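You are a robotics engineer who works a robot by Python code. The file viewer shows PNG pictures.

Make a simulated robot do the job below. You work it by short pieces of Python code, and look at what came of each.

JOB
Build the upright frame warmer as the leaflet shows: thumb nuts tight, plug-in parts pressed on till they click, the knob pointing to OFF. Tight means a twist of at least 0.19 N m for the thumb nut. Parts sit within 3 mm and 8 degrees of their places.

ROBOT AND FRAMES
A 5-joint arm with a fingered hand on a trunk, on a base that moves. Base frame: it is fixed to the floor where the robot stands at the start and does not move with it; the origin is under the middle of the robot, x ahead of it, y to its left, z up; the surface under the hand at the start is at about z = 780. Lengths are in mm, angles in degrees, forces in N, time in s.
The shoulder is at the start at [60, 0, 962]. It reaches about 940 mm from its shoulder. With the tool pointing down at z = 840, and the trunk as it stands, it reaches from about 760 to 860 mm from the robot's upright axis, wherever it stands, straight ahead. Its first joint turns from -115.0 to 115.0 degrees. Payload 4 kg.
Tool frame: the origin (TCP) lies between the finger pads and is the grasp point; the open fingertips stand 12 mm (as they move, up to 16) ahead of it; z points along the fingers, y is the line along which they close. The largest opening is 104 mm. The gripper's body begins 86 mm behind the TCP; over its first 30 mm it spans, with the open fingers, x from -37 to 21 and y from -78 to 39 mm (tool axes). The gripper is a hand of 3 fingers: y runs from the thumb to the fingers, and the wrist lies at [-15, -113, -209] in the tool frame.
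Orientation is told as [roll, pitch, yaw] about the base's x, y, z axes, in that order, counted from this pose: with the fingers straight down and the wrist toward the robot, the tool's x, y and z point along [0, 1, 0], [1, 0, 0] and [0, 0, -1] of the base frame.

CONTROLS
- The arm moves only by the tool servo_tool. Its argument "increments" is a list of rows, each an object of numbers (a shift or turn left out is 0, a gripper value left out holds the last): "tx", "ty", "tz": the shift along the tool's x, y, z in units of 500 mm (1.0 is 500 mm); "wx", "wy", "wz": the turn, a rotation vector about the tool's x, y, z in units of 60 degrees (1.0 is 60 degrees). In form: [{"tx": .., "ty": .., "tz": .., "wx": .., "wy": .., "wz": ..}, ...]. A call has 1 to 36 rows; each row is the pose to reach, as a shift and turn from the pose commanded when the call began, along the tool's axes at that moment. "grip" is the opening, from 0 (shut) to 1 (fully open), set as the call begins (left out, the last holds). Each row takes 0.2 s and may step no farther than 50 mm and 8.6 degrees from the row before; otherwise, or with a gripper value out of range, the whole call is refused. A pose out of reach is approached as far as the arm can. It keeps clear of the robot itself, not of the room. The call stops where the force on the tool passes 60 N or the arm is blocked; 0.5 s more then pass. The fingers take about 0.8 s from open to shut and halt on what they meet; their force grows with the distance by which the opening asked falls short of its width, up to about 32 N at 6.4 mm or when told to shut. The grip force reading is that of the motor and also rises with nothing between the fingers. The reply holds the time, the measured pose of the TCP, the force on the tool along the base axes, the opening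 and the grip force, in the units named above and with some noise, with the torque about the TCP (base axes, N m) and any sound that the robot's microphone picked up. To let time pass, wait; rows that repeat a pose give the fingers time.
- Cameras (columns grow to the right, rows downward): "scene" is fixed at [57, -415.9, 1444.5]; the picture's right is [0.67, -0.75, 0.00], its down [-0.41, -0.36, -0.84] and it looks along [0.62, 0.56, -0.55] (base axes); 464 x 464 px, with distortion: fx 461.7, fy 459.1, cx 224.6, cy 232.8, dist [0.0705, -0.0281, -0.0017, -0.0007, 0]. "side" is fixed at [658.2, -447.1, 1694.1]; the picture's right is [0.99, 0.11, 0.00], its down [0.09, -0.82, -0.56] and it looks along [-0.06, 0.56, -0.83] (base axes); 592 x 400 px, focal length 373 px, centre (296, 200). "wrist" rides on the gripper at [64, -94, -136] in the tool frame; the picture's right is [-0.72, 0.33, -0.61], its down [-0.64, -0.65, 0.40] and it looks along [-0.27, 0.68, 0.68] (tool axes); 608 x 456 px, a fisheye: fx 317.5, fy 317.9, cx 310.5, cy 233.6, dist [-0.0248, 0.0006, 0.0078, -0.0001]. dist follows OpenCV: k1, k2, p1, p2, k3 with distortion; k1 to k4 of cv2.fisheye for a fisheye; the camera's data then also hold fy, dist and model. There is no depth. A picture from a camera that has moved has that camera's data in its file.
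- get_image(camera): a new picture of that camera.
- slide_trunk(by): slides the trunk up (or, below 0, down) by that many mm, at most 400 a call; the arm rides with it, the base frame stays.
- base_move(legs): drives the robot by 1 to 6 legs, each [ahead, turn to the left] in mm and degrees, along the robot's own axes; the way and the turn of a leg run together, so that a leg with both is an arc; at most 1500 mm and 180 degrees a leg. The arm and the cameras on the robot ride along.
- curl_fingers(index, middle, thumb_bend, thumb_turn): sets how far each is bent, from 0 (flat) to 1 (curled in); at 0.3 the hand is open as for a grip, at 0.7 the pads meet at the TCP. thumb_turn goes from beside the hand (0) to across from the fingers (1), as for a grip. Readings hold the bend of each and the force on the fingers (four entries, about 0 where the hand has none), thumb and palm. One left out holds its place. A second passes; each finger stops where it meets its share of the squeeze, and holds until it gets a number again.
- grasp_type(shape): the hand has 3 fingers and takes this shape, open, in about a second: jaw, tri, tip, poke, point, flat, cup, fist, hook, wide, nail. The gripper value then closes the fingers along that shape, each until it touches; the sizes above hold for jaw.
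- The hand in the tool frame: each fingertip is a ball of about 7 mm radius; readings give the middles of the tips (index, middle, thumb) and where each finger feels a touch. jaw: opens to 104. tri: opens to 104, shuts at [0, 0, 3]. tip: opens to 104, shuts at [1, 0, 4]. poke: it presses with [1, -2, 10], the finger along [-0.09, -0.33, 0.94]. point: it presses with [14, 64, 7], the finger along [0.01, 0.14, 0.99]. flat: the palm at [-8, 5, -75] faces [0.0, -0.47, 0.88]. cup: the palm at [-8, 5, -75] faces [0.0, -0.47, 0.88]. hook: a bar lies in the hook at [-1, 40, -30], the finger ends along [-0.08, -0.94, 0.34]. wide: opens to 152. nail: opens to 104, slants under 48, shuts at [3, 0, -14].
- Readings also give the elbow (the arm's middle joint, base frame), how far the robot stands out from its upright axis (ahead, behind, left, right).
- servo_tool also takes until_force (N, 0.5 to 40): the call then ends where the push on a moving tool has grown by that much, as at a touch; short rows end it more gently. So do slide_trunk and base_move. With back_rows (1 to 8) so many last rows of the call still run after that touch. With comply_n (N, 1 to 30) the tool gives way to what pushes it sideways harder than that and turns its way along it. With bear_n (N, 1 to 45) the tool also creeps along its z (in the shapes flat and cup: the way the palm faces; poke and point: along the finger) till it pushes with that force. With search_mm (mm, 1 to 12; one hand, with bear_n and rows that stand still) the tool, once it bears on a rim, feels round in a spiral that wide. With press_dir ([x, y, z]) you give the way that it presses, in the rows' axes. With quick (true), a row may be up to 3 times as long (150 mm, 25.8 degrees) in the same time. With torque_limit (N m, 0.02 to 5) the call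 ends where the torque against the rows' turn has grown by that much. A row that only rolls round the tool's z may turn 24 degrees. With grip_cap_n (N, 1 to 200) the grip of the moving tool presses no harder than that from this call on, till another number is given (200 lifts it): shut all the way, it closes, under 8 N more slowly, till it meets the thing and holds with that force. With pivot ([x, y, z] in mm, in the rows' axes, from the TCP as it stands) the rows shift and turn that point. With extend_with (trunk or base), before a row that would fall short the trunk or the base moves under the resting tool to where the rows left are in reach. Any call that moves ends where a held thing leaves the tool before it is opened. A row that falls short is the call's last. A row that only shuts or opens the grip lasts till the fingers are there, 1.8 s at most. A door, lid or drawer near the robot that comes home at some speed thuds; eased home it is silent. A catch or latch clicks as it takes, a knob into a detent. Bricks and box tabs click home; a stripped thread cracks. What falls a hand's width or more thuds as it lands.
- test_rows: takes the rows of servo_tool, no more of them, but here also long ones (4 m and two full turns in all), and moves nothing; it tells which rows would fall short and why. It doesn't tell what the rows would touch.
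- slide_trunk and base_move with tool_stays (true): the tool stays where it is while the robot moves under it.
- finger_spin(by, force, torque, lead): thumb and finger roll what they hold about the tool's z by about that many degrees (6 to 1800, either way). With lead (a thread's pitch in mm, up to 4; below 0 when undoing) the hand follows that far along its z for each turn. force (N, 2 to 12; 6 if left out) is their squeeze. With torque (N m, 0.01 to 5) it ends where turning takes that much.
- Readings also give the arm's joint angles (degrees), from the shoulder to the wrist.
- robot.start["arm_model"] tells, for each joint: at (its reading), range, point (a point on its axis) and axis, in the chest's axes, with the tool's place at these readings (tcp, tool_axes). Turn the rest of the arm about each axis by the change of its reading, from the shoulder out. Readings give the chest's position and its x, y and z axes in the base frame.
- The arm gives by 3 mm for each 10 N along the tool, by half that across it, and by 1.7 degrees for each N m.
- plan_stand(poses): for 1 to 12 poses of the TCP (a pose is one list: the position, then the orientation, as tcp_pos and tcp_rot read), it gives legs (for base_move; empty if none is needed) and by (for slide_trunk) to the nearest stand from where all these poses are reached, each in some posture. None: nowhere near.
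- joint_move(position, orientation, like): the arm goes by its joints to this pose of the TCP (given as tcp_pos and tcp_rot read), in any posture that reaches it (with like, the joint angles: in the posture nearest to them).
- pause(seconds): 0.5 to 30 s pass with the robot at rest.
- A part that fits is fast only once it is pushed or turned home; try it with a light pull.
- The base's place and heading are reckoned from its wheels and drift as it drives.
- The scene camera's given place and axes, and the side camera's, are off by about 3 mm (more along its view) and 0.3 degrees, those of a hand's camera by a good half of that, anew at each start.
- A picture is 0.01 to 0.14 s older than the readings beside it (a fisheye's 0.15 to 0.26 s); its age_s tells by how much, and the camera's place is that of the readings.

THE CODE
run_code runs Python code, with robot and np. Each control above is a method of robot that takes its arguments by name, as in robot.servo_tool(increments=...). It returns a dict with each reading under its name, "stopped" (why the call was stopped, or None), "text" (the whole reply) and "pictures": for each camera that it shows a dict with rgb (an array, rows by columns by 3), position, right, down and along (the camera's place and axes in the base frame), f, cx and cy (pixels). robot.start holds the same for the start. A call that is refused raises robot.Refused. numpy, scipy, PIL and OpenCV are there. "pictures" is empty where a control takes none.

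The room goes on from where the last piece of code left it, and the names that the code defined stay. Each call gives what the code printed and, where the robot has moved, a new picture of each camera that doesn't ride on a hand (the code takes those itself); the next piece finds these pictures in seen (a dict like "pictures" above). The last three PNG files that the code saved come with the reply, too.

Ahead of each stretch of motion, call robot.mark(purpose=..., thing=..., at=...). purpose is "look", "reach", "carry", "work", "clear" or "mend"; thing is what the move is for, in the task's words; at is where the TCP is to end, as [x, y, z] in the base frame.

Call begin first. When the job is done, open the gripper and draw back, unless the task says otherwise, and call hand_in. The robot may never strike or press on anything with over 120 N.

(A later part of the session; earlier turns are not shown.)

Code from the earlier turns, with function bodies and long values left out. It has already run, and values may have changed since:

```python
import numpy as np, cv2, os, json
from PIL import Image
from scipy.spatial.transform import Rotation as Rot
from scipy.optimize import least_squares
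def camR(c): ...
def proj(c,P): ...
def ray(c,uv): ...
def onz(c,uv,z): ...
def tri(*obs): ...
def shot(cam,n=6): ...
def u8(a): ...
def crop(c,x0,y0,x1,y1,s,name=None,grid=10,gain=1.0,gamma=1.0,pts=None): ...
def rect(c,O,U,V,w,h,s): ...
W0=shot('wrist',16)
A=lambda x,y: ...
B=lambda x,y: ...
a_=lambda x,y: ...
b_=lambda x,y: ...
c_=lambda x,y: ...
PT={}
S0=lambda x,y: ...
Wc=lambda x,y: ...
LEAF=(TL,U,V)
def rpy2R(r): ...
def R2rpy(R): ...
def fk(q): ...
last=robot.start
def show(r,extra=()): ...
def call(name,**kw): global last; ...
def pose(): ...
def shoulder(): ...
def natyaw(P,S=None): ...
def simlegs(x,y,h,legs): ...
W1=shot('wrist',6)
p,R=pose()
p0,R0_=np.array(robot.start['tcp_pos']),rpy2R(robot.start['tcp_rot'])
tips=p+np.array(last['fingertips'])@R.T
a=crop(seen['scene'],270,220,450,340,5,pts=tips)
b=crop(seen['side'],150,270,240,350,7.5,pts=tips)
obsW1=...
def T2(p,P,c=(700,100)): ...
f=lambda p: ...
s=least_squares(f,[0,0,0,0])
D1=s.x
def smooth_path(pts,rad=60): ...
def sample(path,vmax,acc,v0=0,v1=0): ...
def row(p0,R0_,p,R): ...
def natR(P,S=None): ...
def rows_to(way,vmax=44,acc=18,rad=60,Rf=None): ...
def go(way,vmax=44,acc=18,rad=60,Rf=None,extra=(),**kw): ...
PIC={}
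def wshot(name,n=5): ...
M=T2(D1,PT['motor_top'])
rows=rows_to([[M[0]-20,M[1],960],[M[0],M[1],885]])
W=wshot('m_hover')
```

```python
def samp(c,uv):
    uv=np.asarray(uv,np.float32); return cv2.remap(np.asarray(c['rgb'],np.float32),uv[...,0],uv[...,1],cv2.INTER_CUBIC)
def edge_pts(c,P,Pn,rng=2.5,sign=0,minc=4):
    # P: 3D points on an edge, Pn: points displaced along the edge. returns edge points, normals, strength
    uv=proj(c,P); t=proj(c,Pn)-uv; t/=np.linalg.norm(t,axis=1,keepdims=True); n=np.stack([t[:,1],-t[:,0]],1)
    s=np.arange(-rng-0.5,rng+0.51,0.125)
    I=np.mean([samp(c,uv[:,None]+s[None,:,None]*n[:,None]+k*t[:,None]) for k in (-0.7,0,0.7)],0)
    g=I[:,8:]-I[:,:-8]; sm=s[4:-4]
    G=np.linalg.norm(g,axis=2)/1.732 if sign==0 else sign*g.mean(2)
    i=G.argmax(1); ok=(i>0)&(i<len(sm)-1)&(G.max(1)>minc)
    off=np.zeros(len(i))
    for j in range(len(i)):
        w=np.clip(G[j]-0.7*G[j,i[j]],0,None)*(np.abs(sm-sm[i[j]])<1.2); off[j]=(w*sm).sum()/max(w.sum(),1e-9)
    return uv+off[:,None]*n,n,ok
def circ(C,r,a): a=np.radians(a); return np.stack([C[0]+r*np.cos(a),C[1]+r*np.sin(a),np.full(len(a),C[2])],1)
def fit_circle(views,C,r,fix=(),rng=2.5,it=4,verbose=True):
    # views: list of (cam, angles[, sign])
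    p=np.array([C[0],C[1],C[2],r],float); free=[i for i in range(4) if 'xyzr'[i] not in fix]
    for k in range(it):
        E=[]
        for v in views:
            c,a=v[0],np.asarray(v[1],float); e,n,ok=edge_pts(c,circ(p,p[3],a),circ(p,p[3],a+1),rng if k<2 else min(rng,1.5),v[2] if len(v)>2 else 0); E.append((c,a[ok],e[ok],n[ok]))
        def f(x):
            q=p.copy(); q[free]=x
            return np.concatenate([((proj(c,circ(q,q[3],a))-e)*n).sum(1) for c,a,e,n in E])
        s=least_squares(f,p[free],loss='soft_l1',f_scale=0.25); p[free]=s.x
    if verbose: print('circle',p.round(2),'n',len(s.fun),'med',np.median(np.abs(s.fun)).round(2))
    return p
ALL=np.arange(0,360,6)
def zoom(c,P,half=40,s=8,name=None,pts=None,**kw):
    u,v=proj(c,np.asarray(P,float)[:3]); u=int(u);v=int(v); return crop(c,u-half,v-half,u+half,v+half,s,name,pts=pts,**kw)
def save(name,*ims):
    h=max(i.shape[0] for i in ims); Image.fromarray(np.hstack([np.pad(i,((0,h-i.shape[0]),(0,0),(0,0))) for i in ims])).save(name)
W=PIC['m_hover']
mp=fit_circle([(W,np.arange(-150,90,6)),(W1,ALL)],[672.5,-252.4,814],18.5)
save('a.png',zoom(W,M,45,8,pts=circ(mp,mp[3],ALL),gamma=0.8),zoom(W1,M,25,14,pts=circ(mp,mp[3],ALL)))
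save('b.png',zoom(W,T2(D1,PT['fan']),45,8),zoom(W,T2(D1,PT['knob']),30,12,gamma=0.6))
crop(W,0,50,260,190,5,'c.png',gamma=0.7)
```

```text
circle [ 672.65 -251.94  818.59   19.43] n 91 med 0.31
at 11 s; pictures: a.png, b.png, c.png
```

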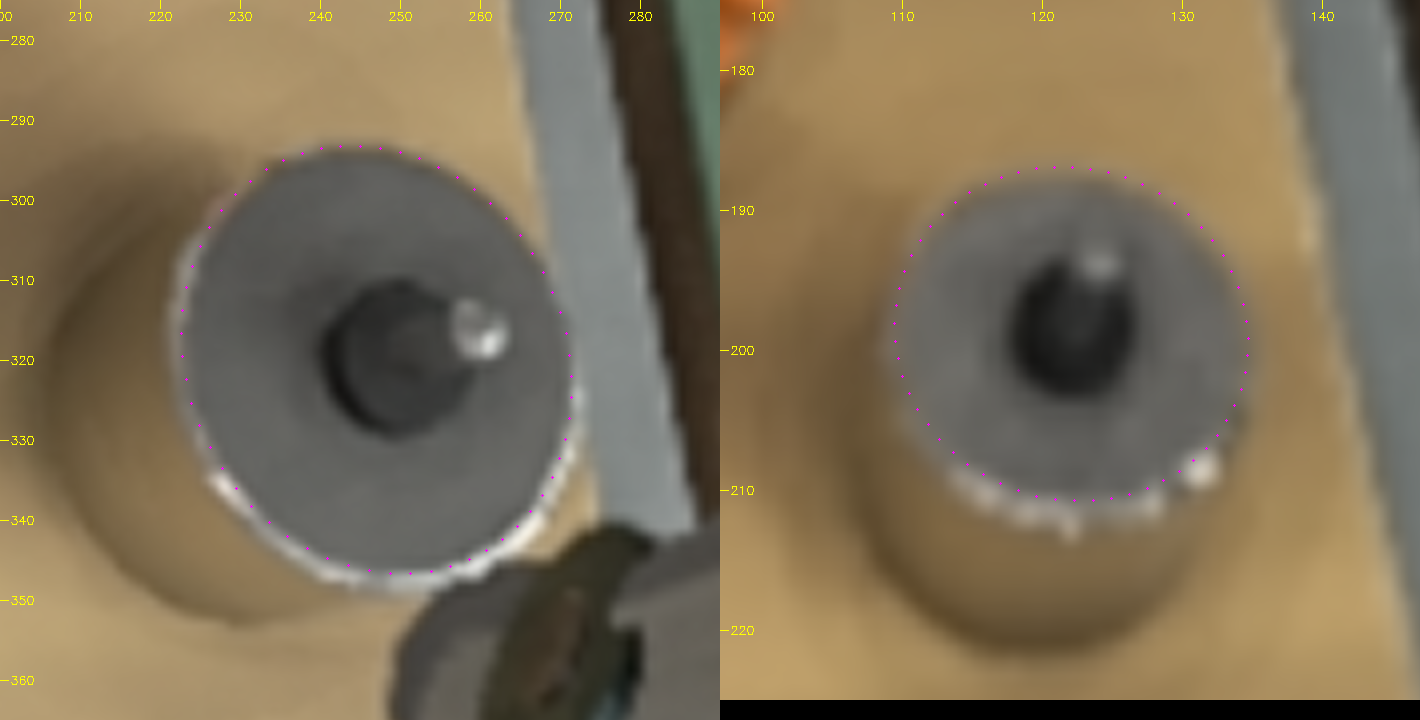

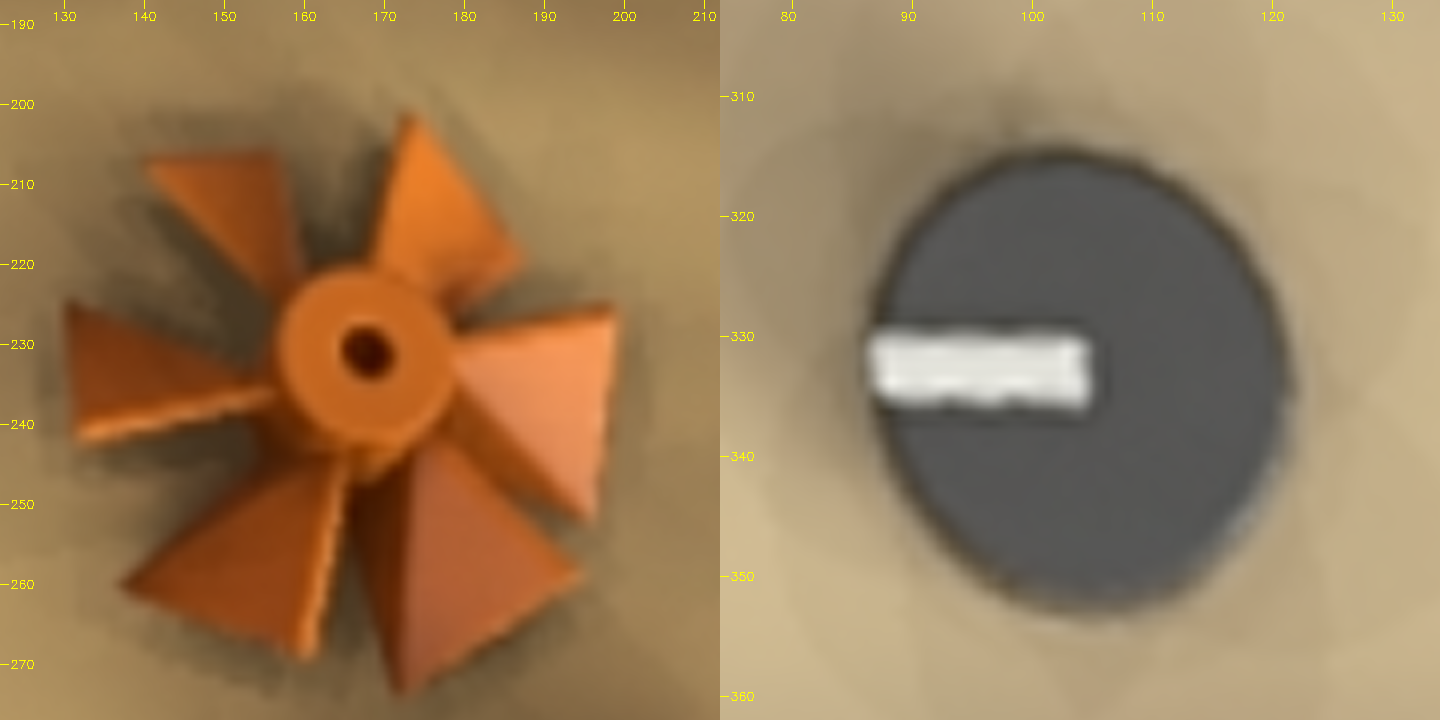

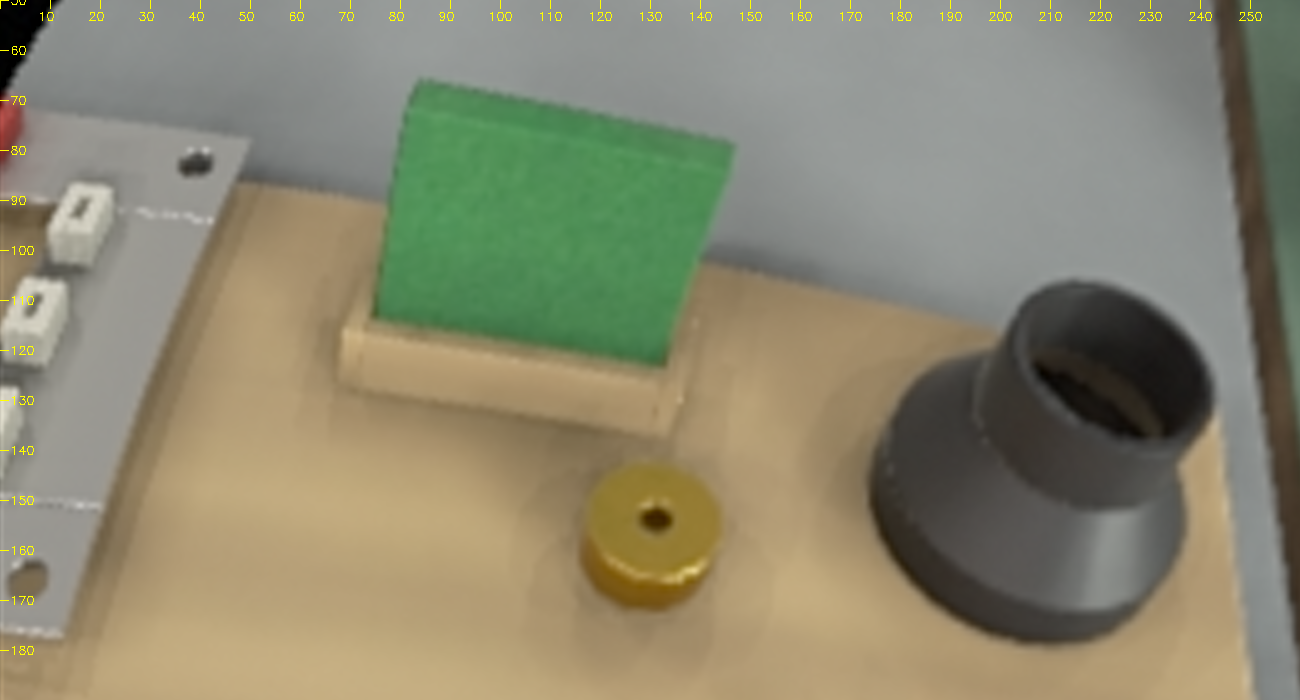

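```python
mp=fit_circle([(W,np.arange(-150,90,6))],[672.5,-252.4,816.5],19.5,fix='z')
def tcp_for(C,off,z,S=None):
    R=natR(C,S); P=np.array([C[0],C[1],z])-R[:,0]*off[0]-R[:,1]*off[1]; return P
G=tcp_for(mp,(-2.5,0),811.5); print(G)
r=go([[G[0],G[1],840],G],vmax=30,acc=12,extra=['fingertips'])
W=wshot('m_low'); save('a.png',zoom(W,mp,70,6,pts=circ(mp,mp[3],ALL)))
```

```text
circle [ 673.16 -253.48  816.5    19.41] n 39 med 0.18
[ 674.82611236 -251.61948449  811.5       ]
stopped=None | time=12.9 | tcp_pos=[673.6, -251.5, 810.9] | tcp_rot=[0.1, 0.1, -41.9] | contact_force=[0.1, -0.4, 0.5] | ft_torque=[-0.01, 0.0, 0.01] | gripper_width=67.9 | grip_force=0.0 | fingertips=[[5.4, 41.3, 3.8], [-11.3, 40.4, 4.3], [-0.1, -42.7, 2.8]]
   > joints allow a turn about the tool's z of: [0.0, 0.0]
m_low hand-eye [  64.62  -93.34 -134.72]
at 13 s; pictures: scene, side, a.png
```

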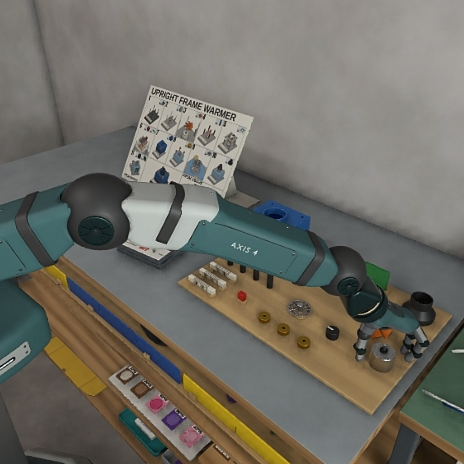

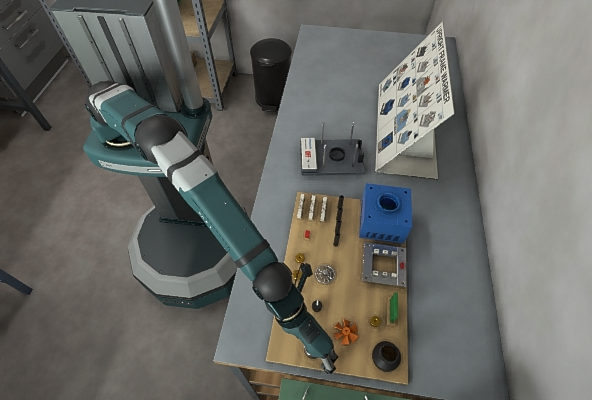

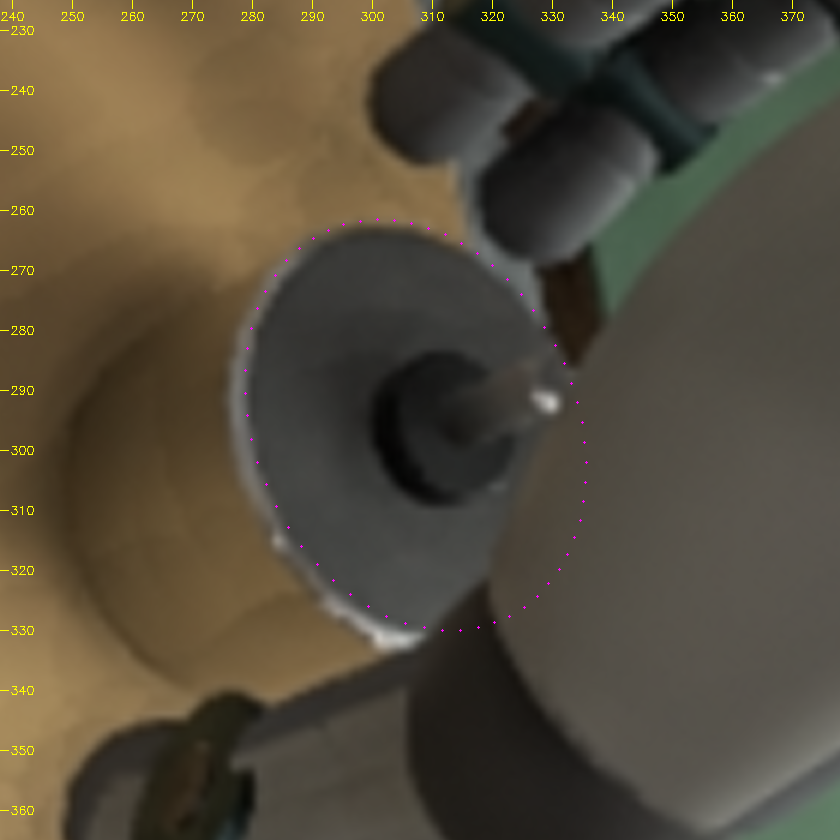

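```python
def hold(n=1,**kw):
    r=call('servo_tool',increments=[dict(tx=0.0)]*n,**kw); show(r,['fingertips','finger forces']); return r
hold(1,grip=0.0)
W=wshot('m_grip'); 
RG=T2(D1,PT['ring'])
robot.mark(purpose='carry',thing='motor',at=[701,337,820])
p,_=pose()
r=go([[p[0],p[1],900],[690,100,950],[700,270,950]],extra=['fingertips','finger forces'])
W=wshot('m_carry'); crop(W,0,0,608,456,2,'a.png',grid=50,pts=[T2(D1,PT[k]) for k in PT])
TL,U,V=LEAF
Image.fromarray(u8(rect(W,T2(D1,TL)-5*U-5*V,U,V,435,315,3.3))).save('b.png')
```

```text
stopped=None | time=15.0 | tcp_pos=[673.7, -251.5, 810.8] | tcp_rot=[0.1, 0.1, -41.9] | contact_force=[0.8, 0.3, -0.6] | ft_torque=[0.01, -0.04, -0.01] | gripper_width=29.2 | grip_force=21.6 | fingertips=[[5.9, 21.5, 3.5], [-12.6, 22.2, 4.2], [-0.4, -25.9, 2.7]] | finger forces=[15.2, 9.4, 0.0, 0.1, 23.9, 0.1]
   > mean force: [-0.24, 0.16, 0.22]
   > touch: [[4.2, 18.2, 3.5], [-10.7, 18.5, 3.4], [-1.2, -21.5, 2.2]]
   > joints allow a turn about the tool's z of: [0.0, 0.0]
m_grip hand-eye [  64.69  -93.41 -134.72]
stopped=None | time=18.8 | tcp_pos=[698.9, 271.8, 946.3] | tcp_rot=[-0.4, -0.1, 1.3] | contact_force=[-0.8, 0.5, -1.4] | ft_torque=[0.0, 0.02, -0.02] | gripper_width=28.3 | grip_force=32.3 | fingertips=[[5.5, 21.5, 4.0], [-12.3, 20.1, 4.2], [0.7, -25.7, 2.6]] | finger forces=[21.8, 14.0, 0.0, 0.0, 30.1, 0.0]
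   > touch: [[2.4, 16.5, 3.7], [-10.7, 17.2, 4.3], [-0.3, -21.6, 2.7]]
   > joints allow a turn about the tool's z of: [0.0, 0.0]
m_carry hand-eye [  64.21  -94.31 -136.52]
at 19 s; pictures: scene, side, a.png, b.png
```

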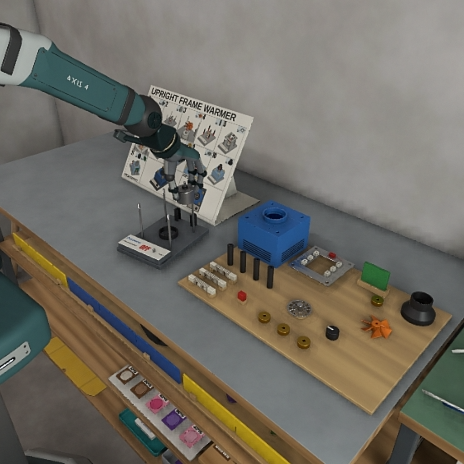

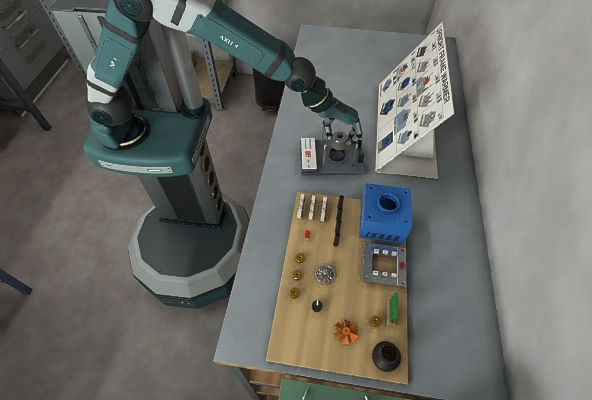

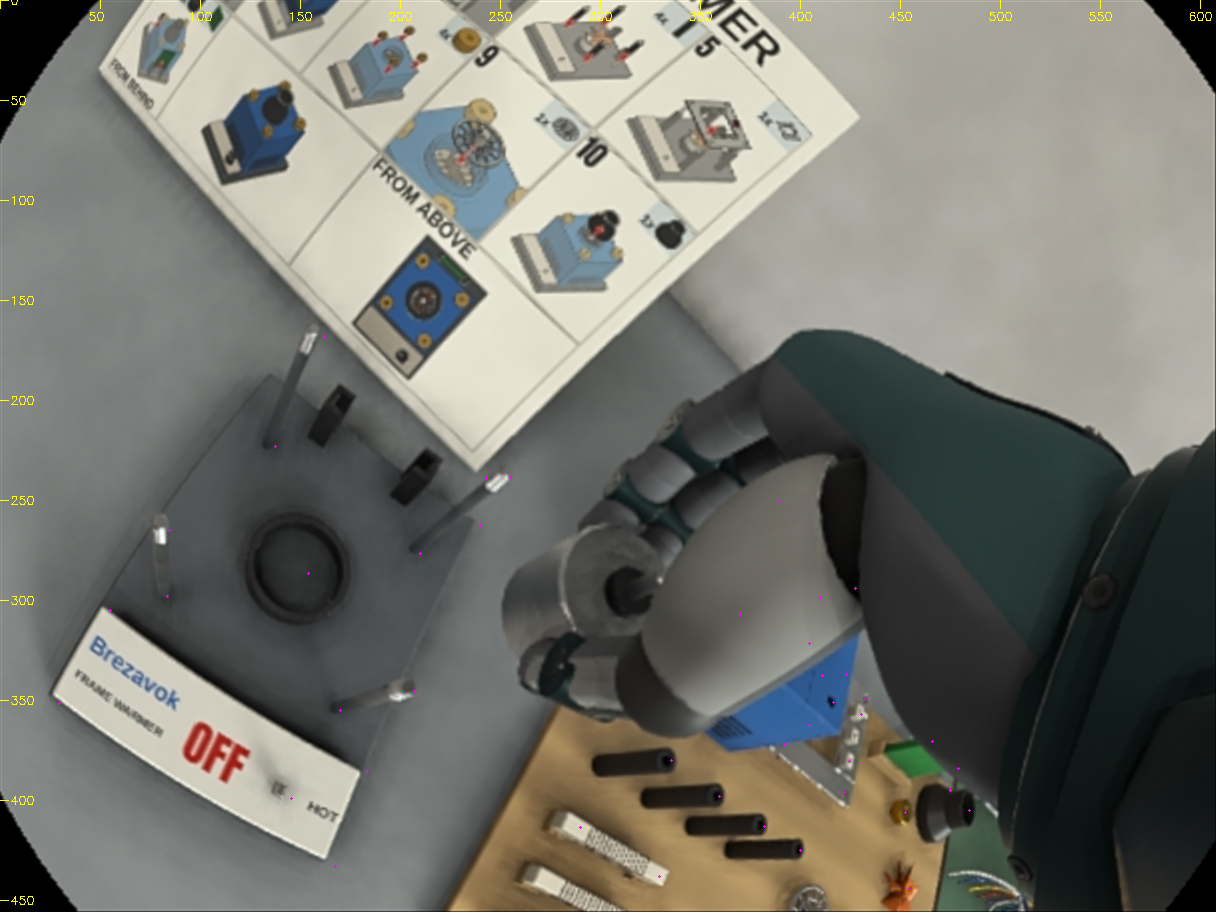

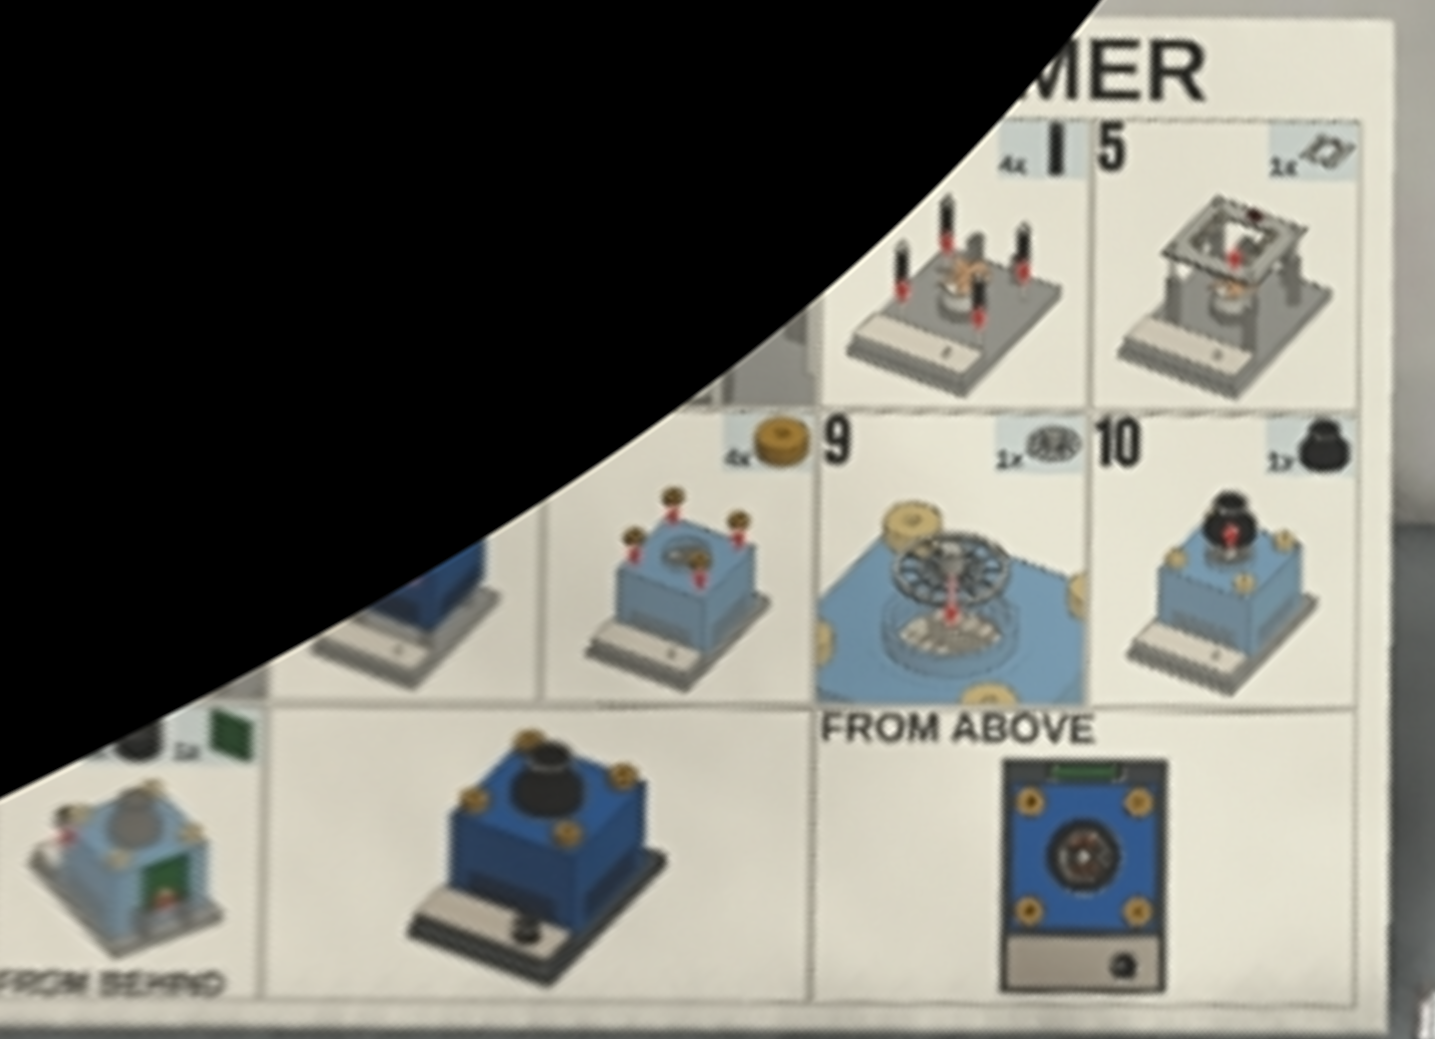

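```python
for k,c in PIC.items(): print(k,(camR(c)@c['tcp'][1]).round(4).ravel())
W=PIC['m_carry']
crop(W,20,150,270,440,4.5,'a.png',gamma=0.6)
crop(W,240,230,360,370,8,'b.png',gamma=0.7)
crop(PIC['m_grip'],240,230,360,370,8,'c.png',gamma=0.7)
```

```text
m_hover [-0.7193  0.324  -0.6144 -0.6404 -0.6522  0.4056 -0.2694  0.6853  0.6766]
m_low [-0.7186  0.3262 -0.6141 -0.6414 -0.652   0.4043 -0.2685  0.6844  0.6778]
m_grip [-0.7186  0.326  -0.6142 -0.6414 -0.6518  0.4046 -0.2685  0.6848  0.6775]
m_carry [-0.7209  0.3252 -0.6119 -0.6384 -0.6554  0.4037 -0.2698  0.6816  0.6801]
at 19 s; pictures: a.png, b.png, c.png
```

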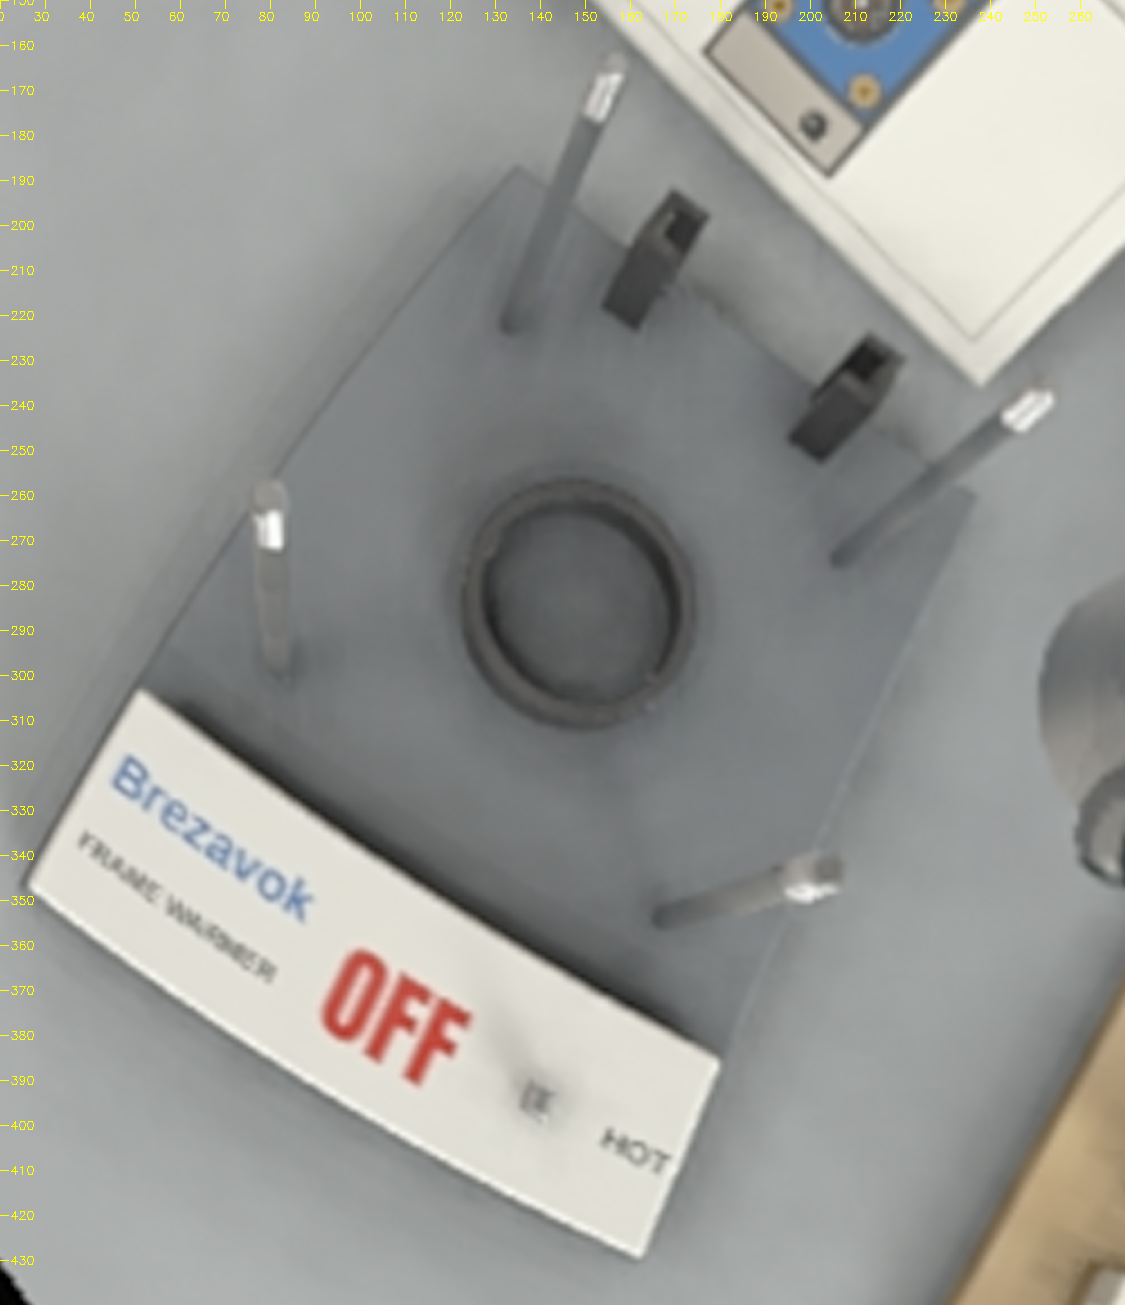

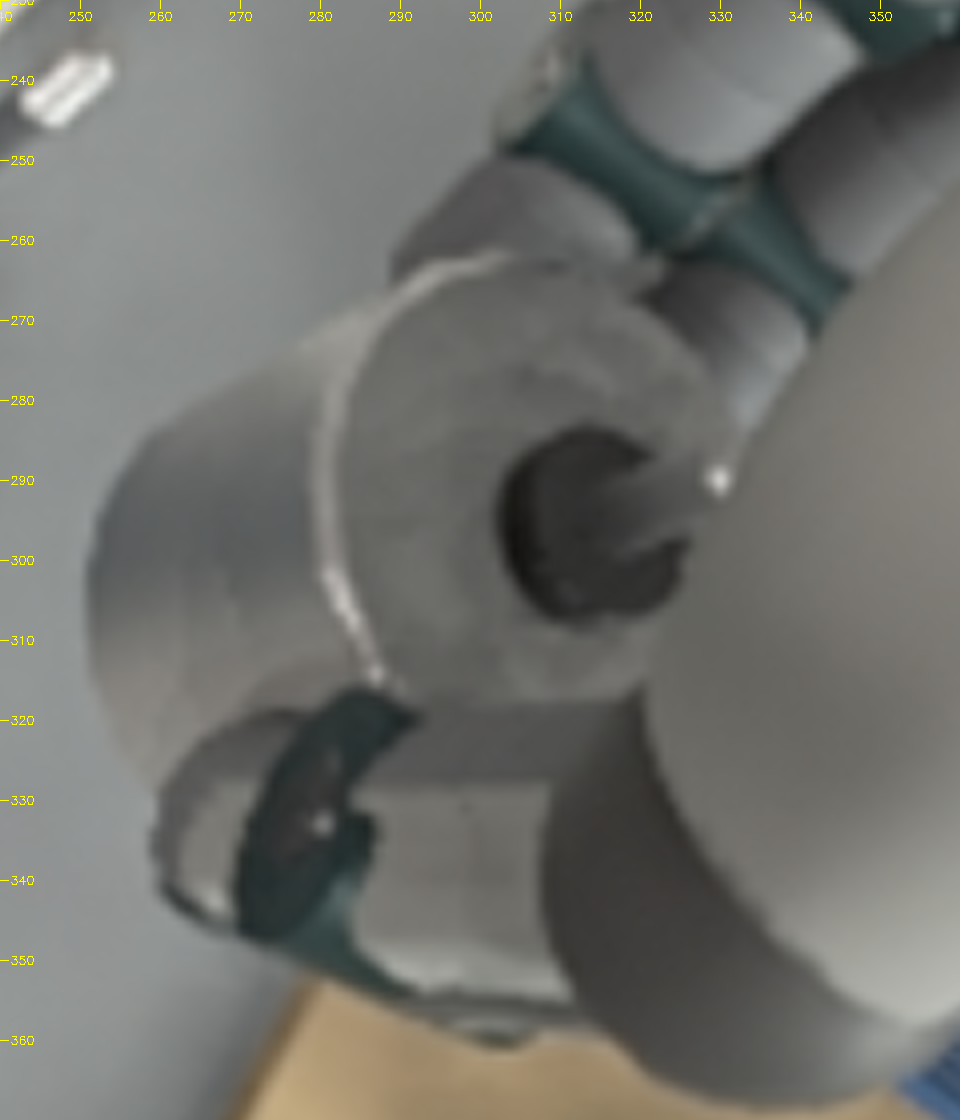

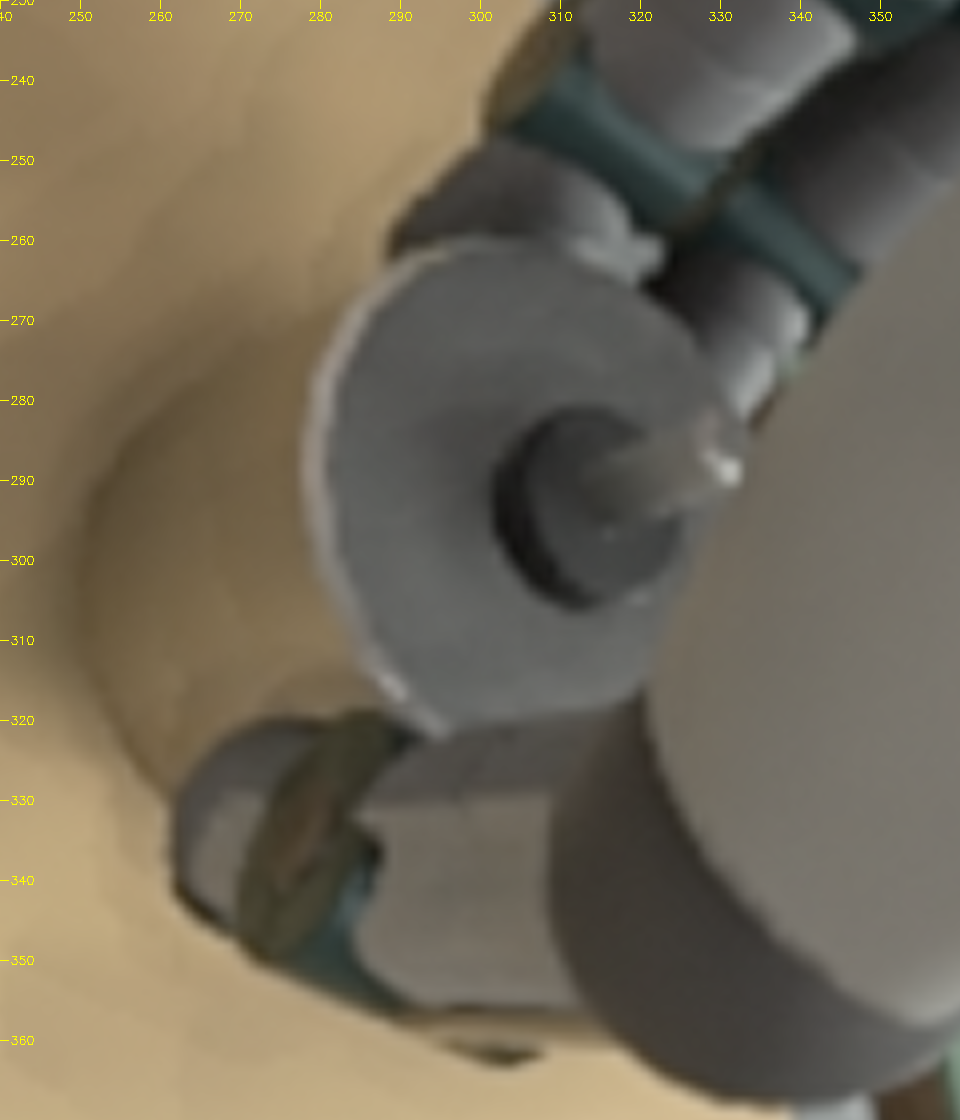

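```python
Ms=[camR(c)@c['tcp'][1] for c in PIC.values()]
u_,_,v_=np.linalg.svd(np.mean(Ms,0)); HER=u_@v_; HET=np.mean([c['tcp'][1].T@(c['position']-c['tcp'][0]) for c in PIC.values()],0); print(HET)
def toolpose(c):
    R=camR(c).T@HER; u,_,v=np.linalg.svd(R); R=u@v
    return np.asarray(c['position'])-R@HET,R
def toolcam(c):
    d=dict(c); d['position']=HET.copy(); d['right'],d['down'],d['along']=HER; return d
for k,c in PIC.items():
    p,R=toolpose(c); print(k,p.round(2),R2rpy(R).round(2),c['tcp'][0],R2rpy(c['tcp'][1]).round(2))
W=PIC['m_carry']
mp=fit_circle([(PIC['m_hover'],np.arange(-150,90,6)),(PIC['m_low'],np.arange(-90,150,6))],[672.5,-252.4,816.5],19.5)
mb=fit_circle([(PIC['m_hover'],np.arange(60,200,6)),(PIC['m_low'],np.arange(30,150,6))],[672.5,-252.4,785],20,fix='r')
TC=toolcam(W)
t1=fit_circle([(TC,np.arange(-30,150,5))],[-3,0,-5.7],19.4,fix='zr')
t2=fit_circle([(TC,np.arange(-50,50,5))],[-3,0,26],20,fix='zr')
rg=fit_circle([(W,ALL)],[701,341,804],24,fix='z',rng=5)
save('a.png',zoom(TC,[-3,0,5],55,7,pts=np.r_[circ(t1,t1[3],ALL),circ(t2,t2[3],ALL)]),zoom(W,rg,40,8,pts=circ(rg,rg[3],ALL),gamma=0.6))
save('b.png',zoom(PIC['m_low'],mb,55,7,pts=np.r_[circ(mp,mp[3],ALL),circ(mb,mb[3],ALL)]),zoom(PIC['m_hover'],mb,50,7,pts=np.r_[circ(mp,mp[3],ALL),circ(mb,mb[3],ALL)]))
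```

```text
[  64.54977846  -93.84567268 -135.32212377]
m_hover [ 673.47 -252.79  879.7 ] [ 9.000e-02 -1.000e-02 -4.191e+01] [ 673.6 -253.   879.5] [  0.1   0.1 -41.9]
m_low [ 674.13 -251.82  810.35] [  0.07   0.09 -41.83] [ 673.6 -251.5  810.9] [  0.1   0.1 -41.9]
m_grip [ 674.28 -251.75  810.28] [  0.07   0.07 -41.83] [ 673.7 -251.5  810.8] [  0.1   0.1 -41.9]
m_carry [697.94 271.39 947.17] [-0.33  0.05  1.16] [698.9 271.8 946.3] [-0.4 -0.1  1.3]
circle [ 672.71 -253.58  816.3    19.49] n 77 med 0.33
circle [ 671.71 -251.28  786.85   20.  ] n 40 med 0.23
circle [-3.88  1.44 -5.7  19.4 ] n 27 med 0.25
circle [-3.12  0.72 26.   20.  ] n 19 med 0.17
circle [697.5  342.39 804.    24.42] n 49 med 0.27
at 19 s; pictures: a.png, b.png
```

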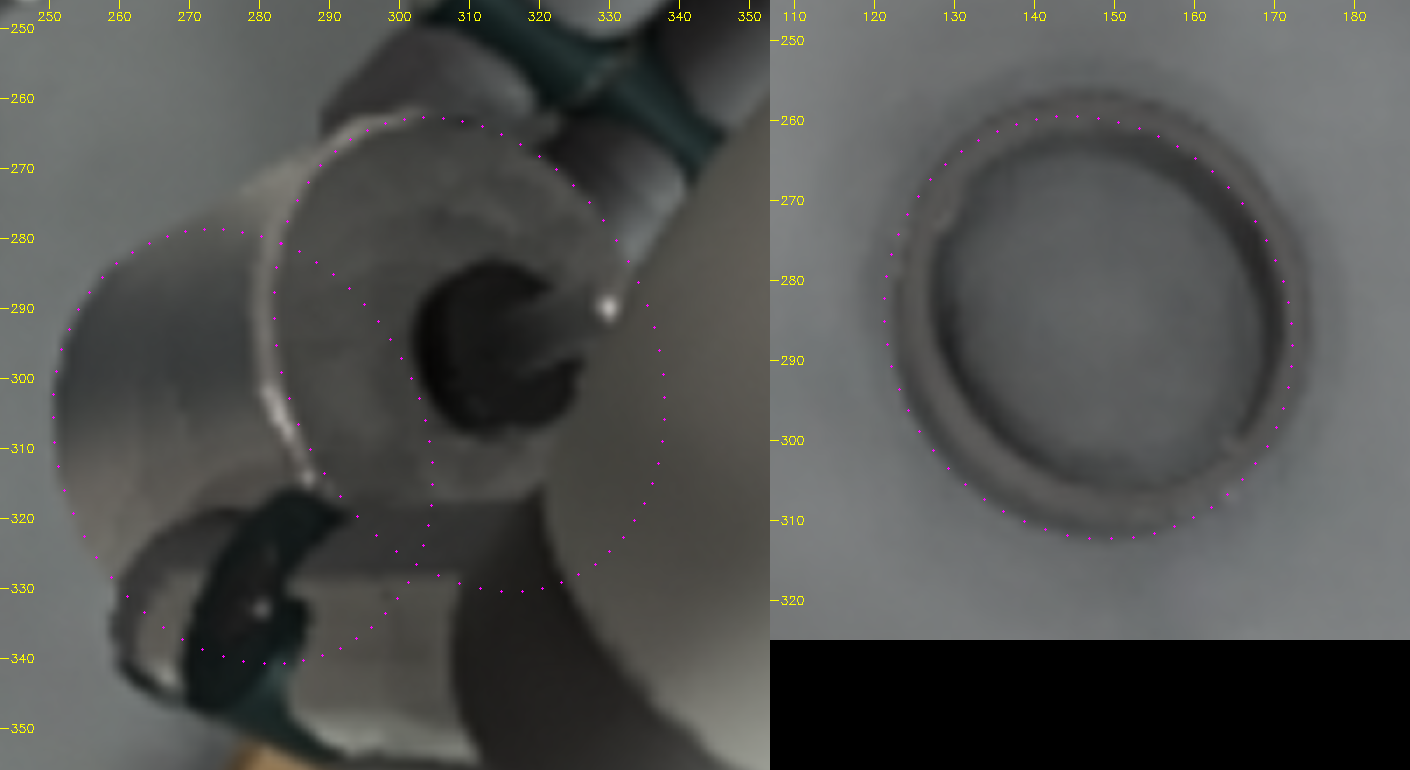

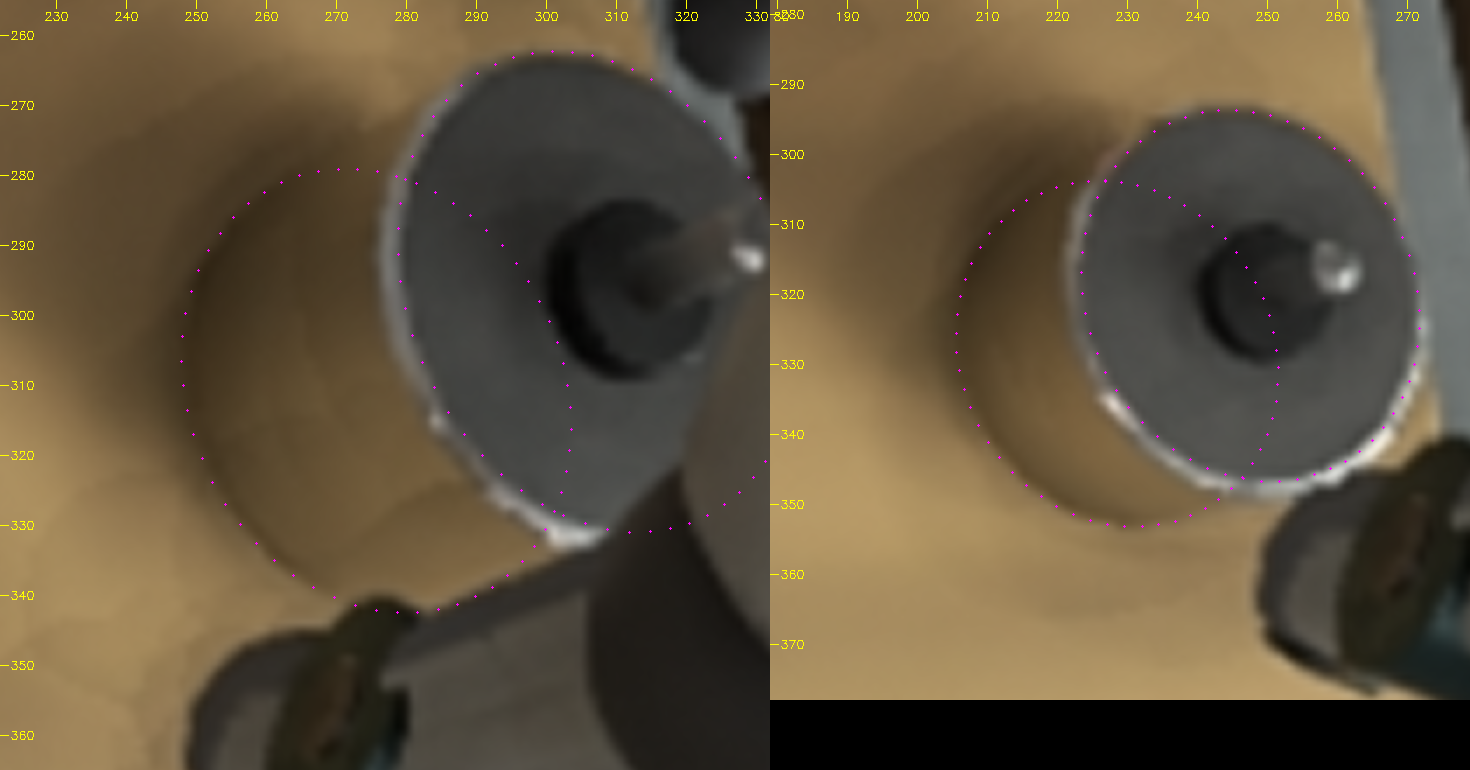

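```python
G=tcp_for([698.5,341],(-3.6,1.1),865)
r=go([[G[0],G[1],935],G],vmax=32,acc=14,rad=28)
W=wshot('m_ring'); print(toolpose(W)[0]); crop(W,0,0,608,456,2,'a.png',grid=50)
crop(W,170,250,330,400,7,'b.png',gamma=0.55)
```

```text
stopped=None | time=20.7 | tcp_pos=[696.9, 342.7, 867.3] | tcp_rot=[0.1, 0.0, 7.4] | contact_force=[-0.9, 1.2, -1.3] | ft_torque=[0.01, -0.02, 0.02] | gripper_width=27.8 | grip_force=32.5
   > touch: [[3.6, 17.6, 3.1], [-11.3, 17.9, 4.2], [-1.6, -21.9, 3.3]]
   > joints allow a turn about the tool's z of: [0.0, 0.0]
m_ring hand-eye [  65.56  -94.57 -135.29]
[695.78432075 343.63743464 867.05818933]
at 21 s; pictures: scene, side, a.png, b.png
```

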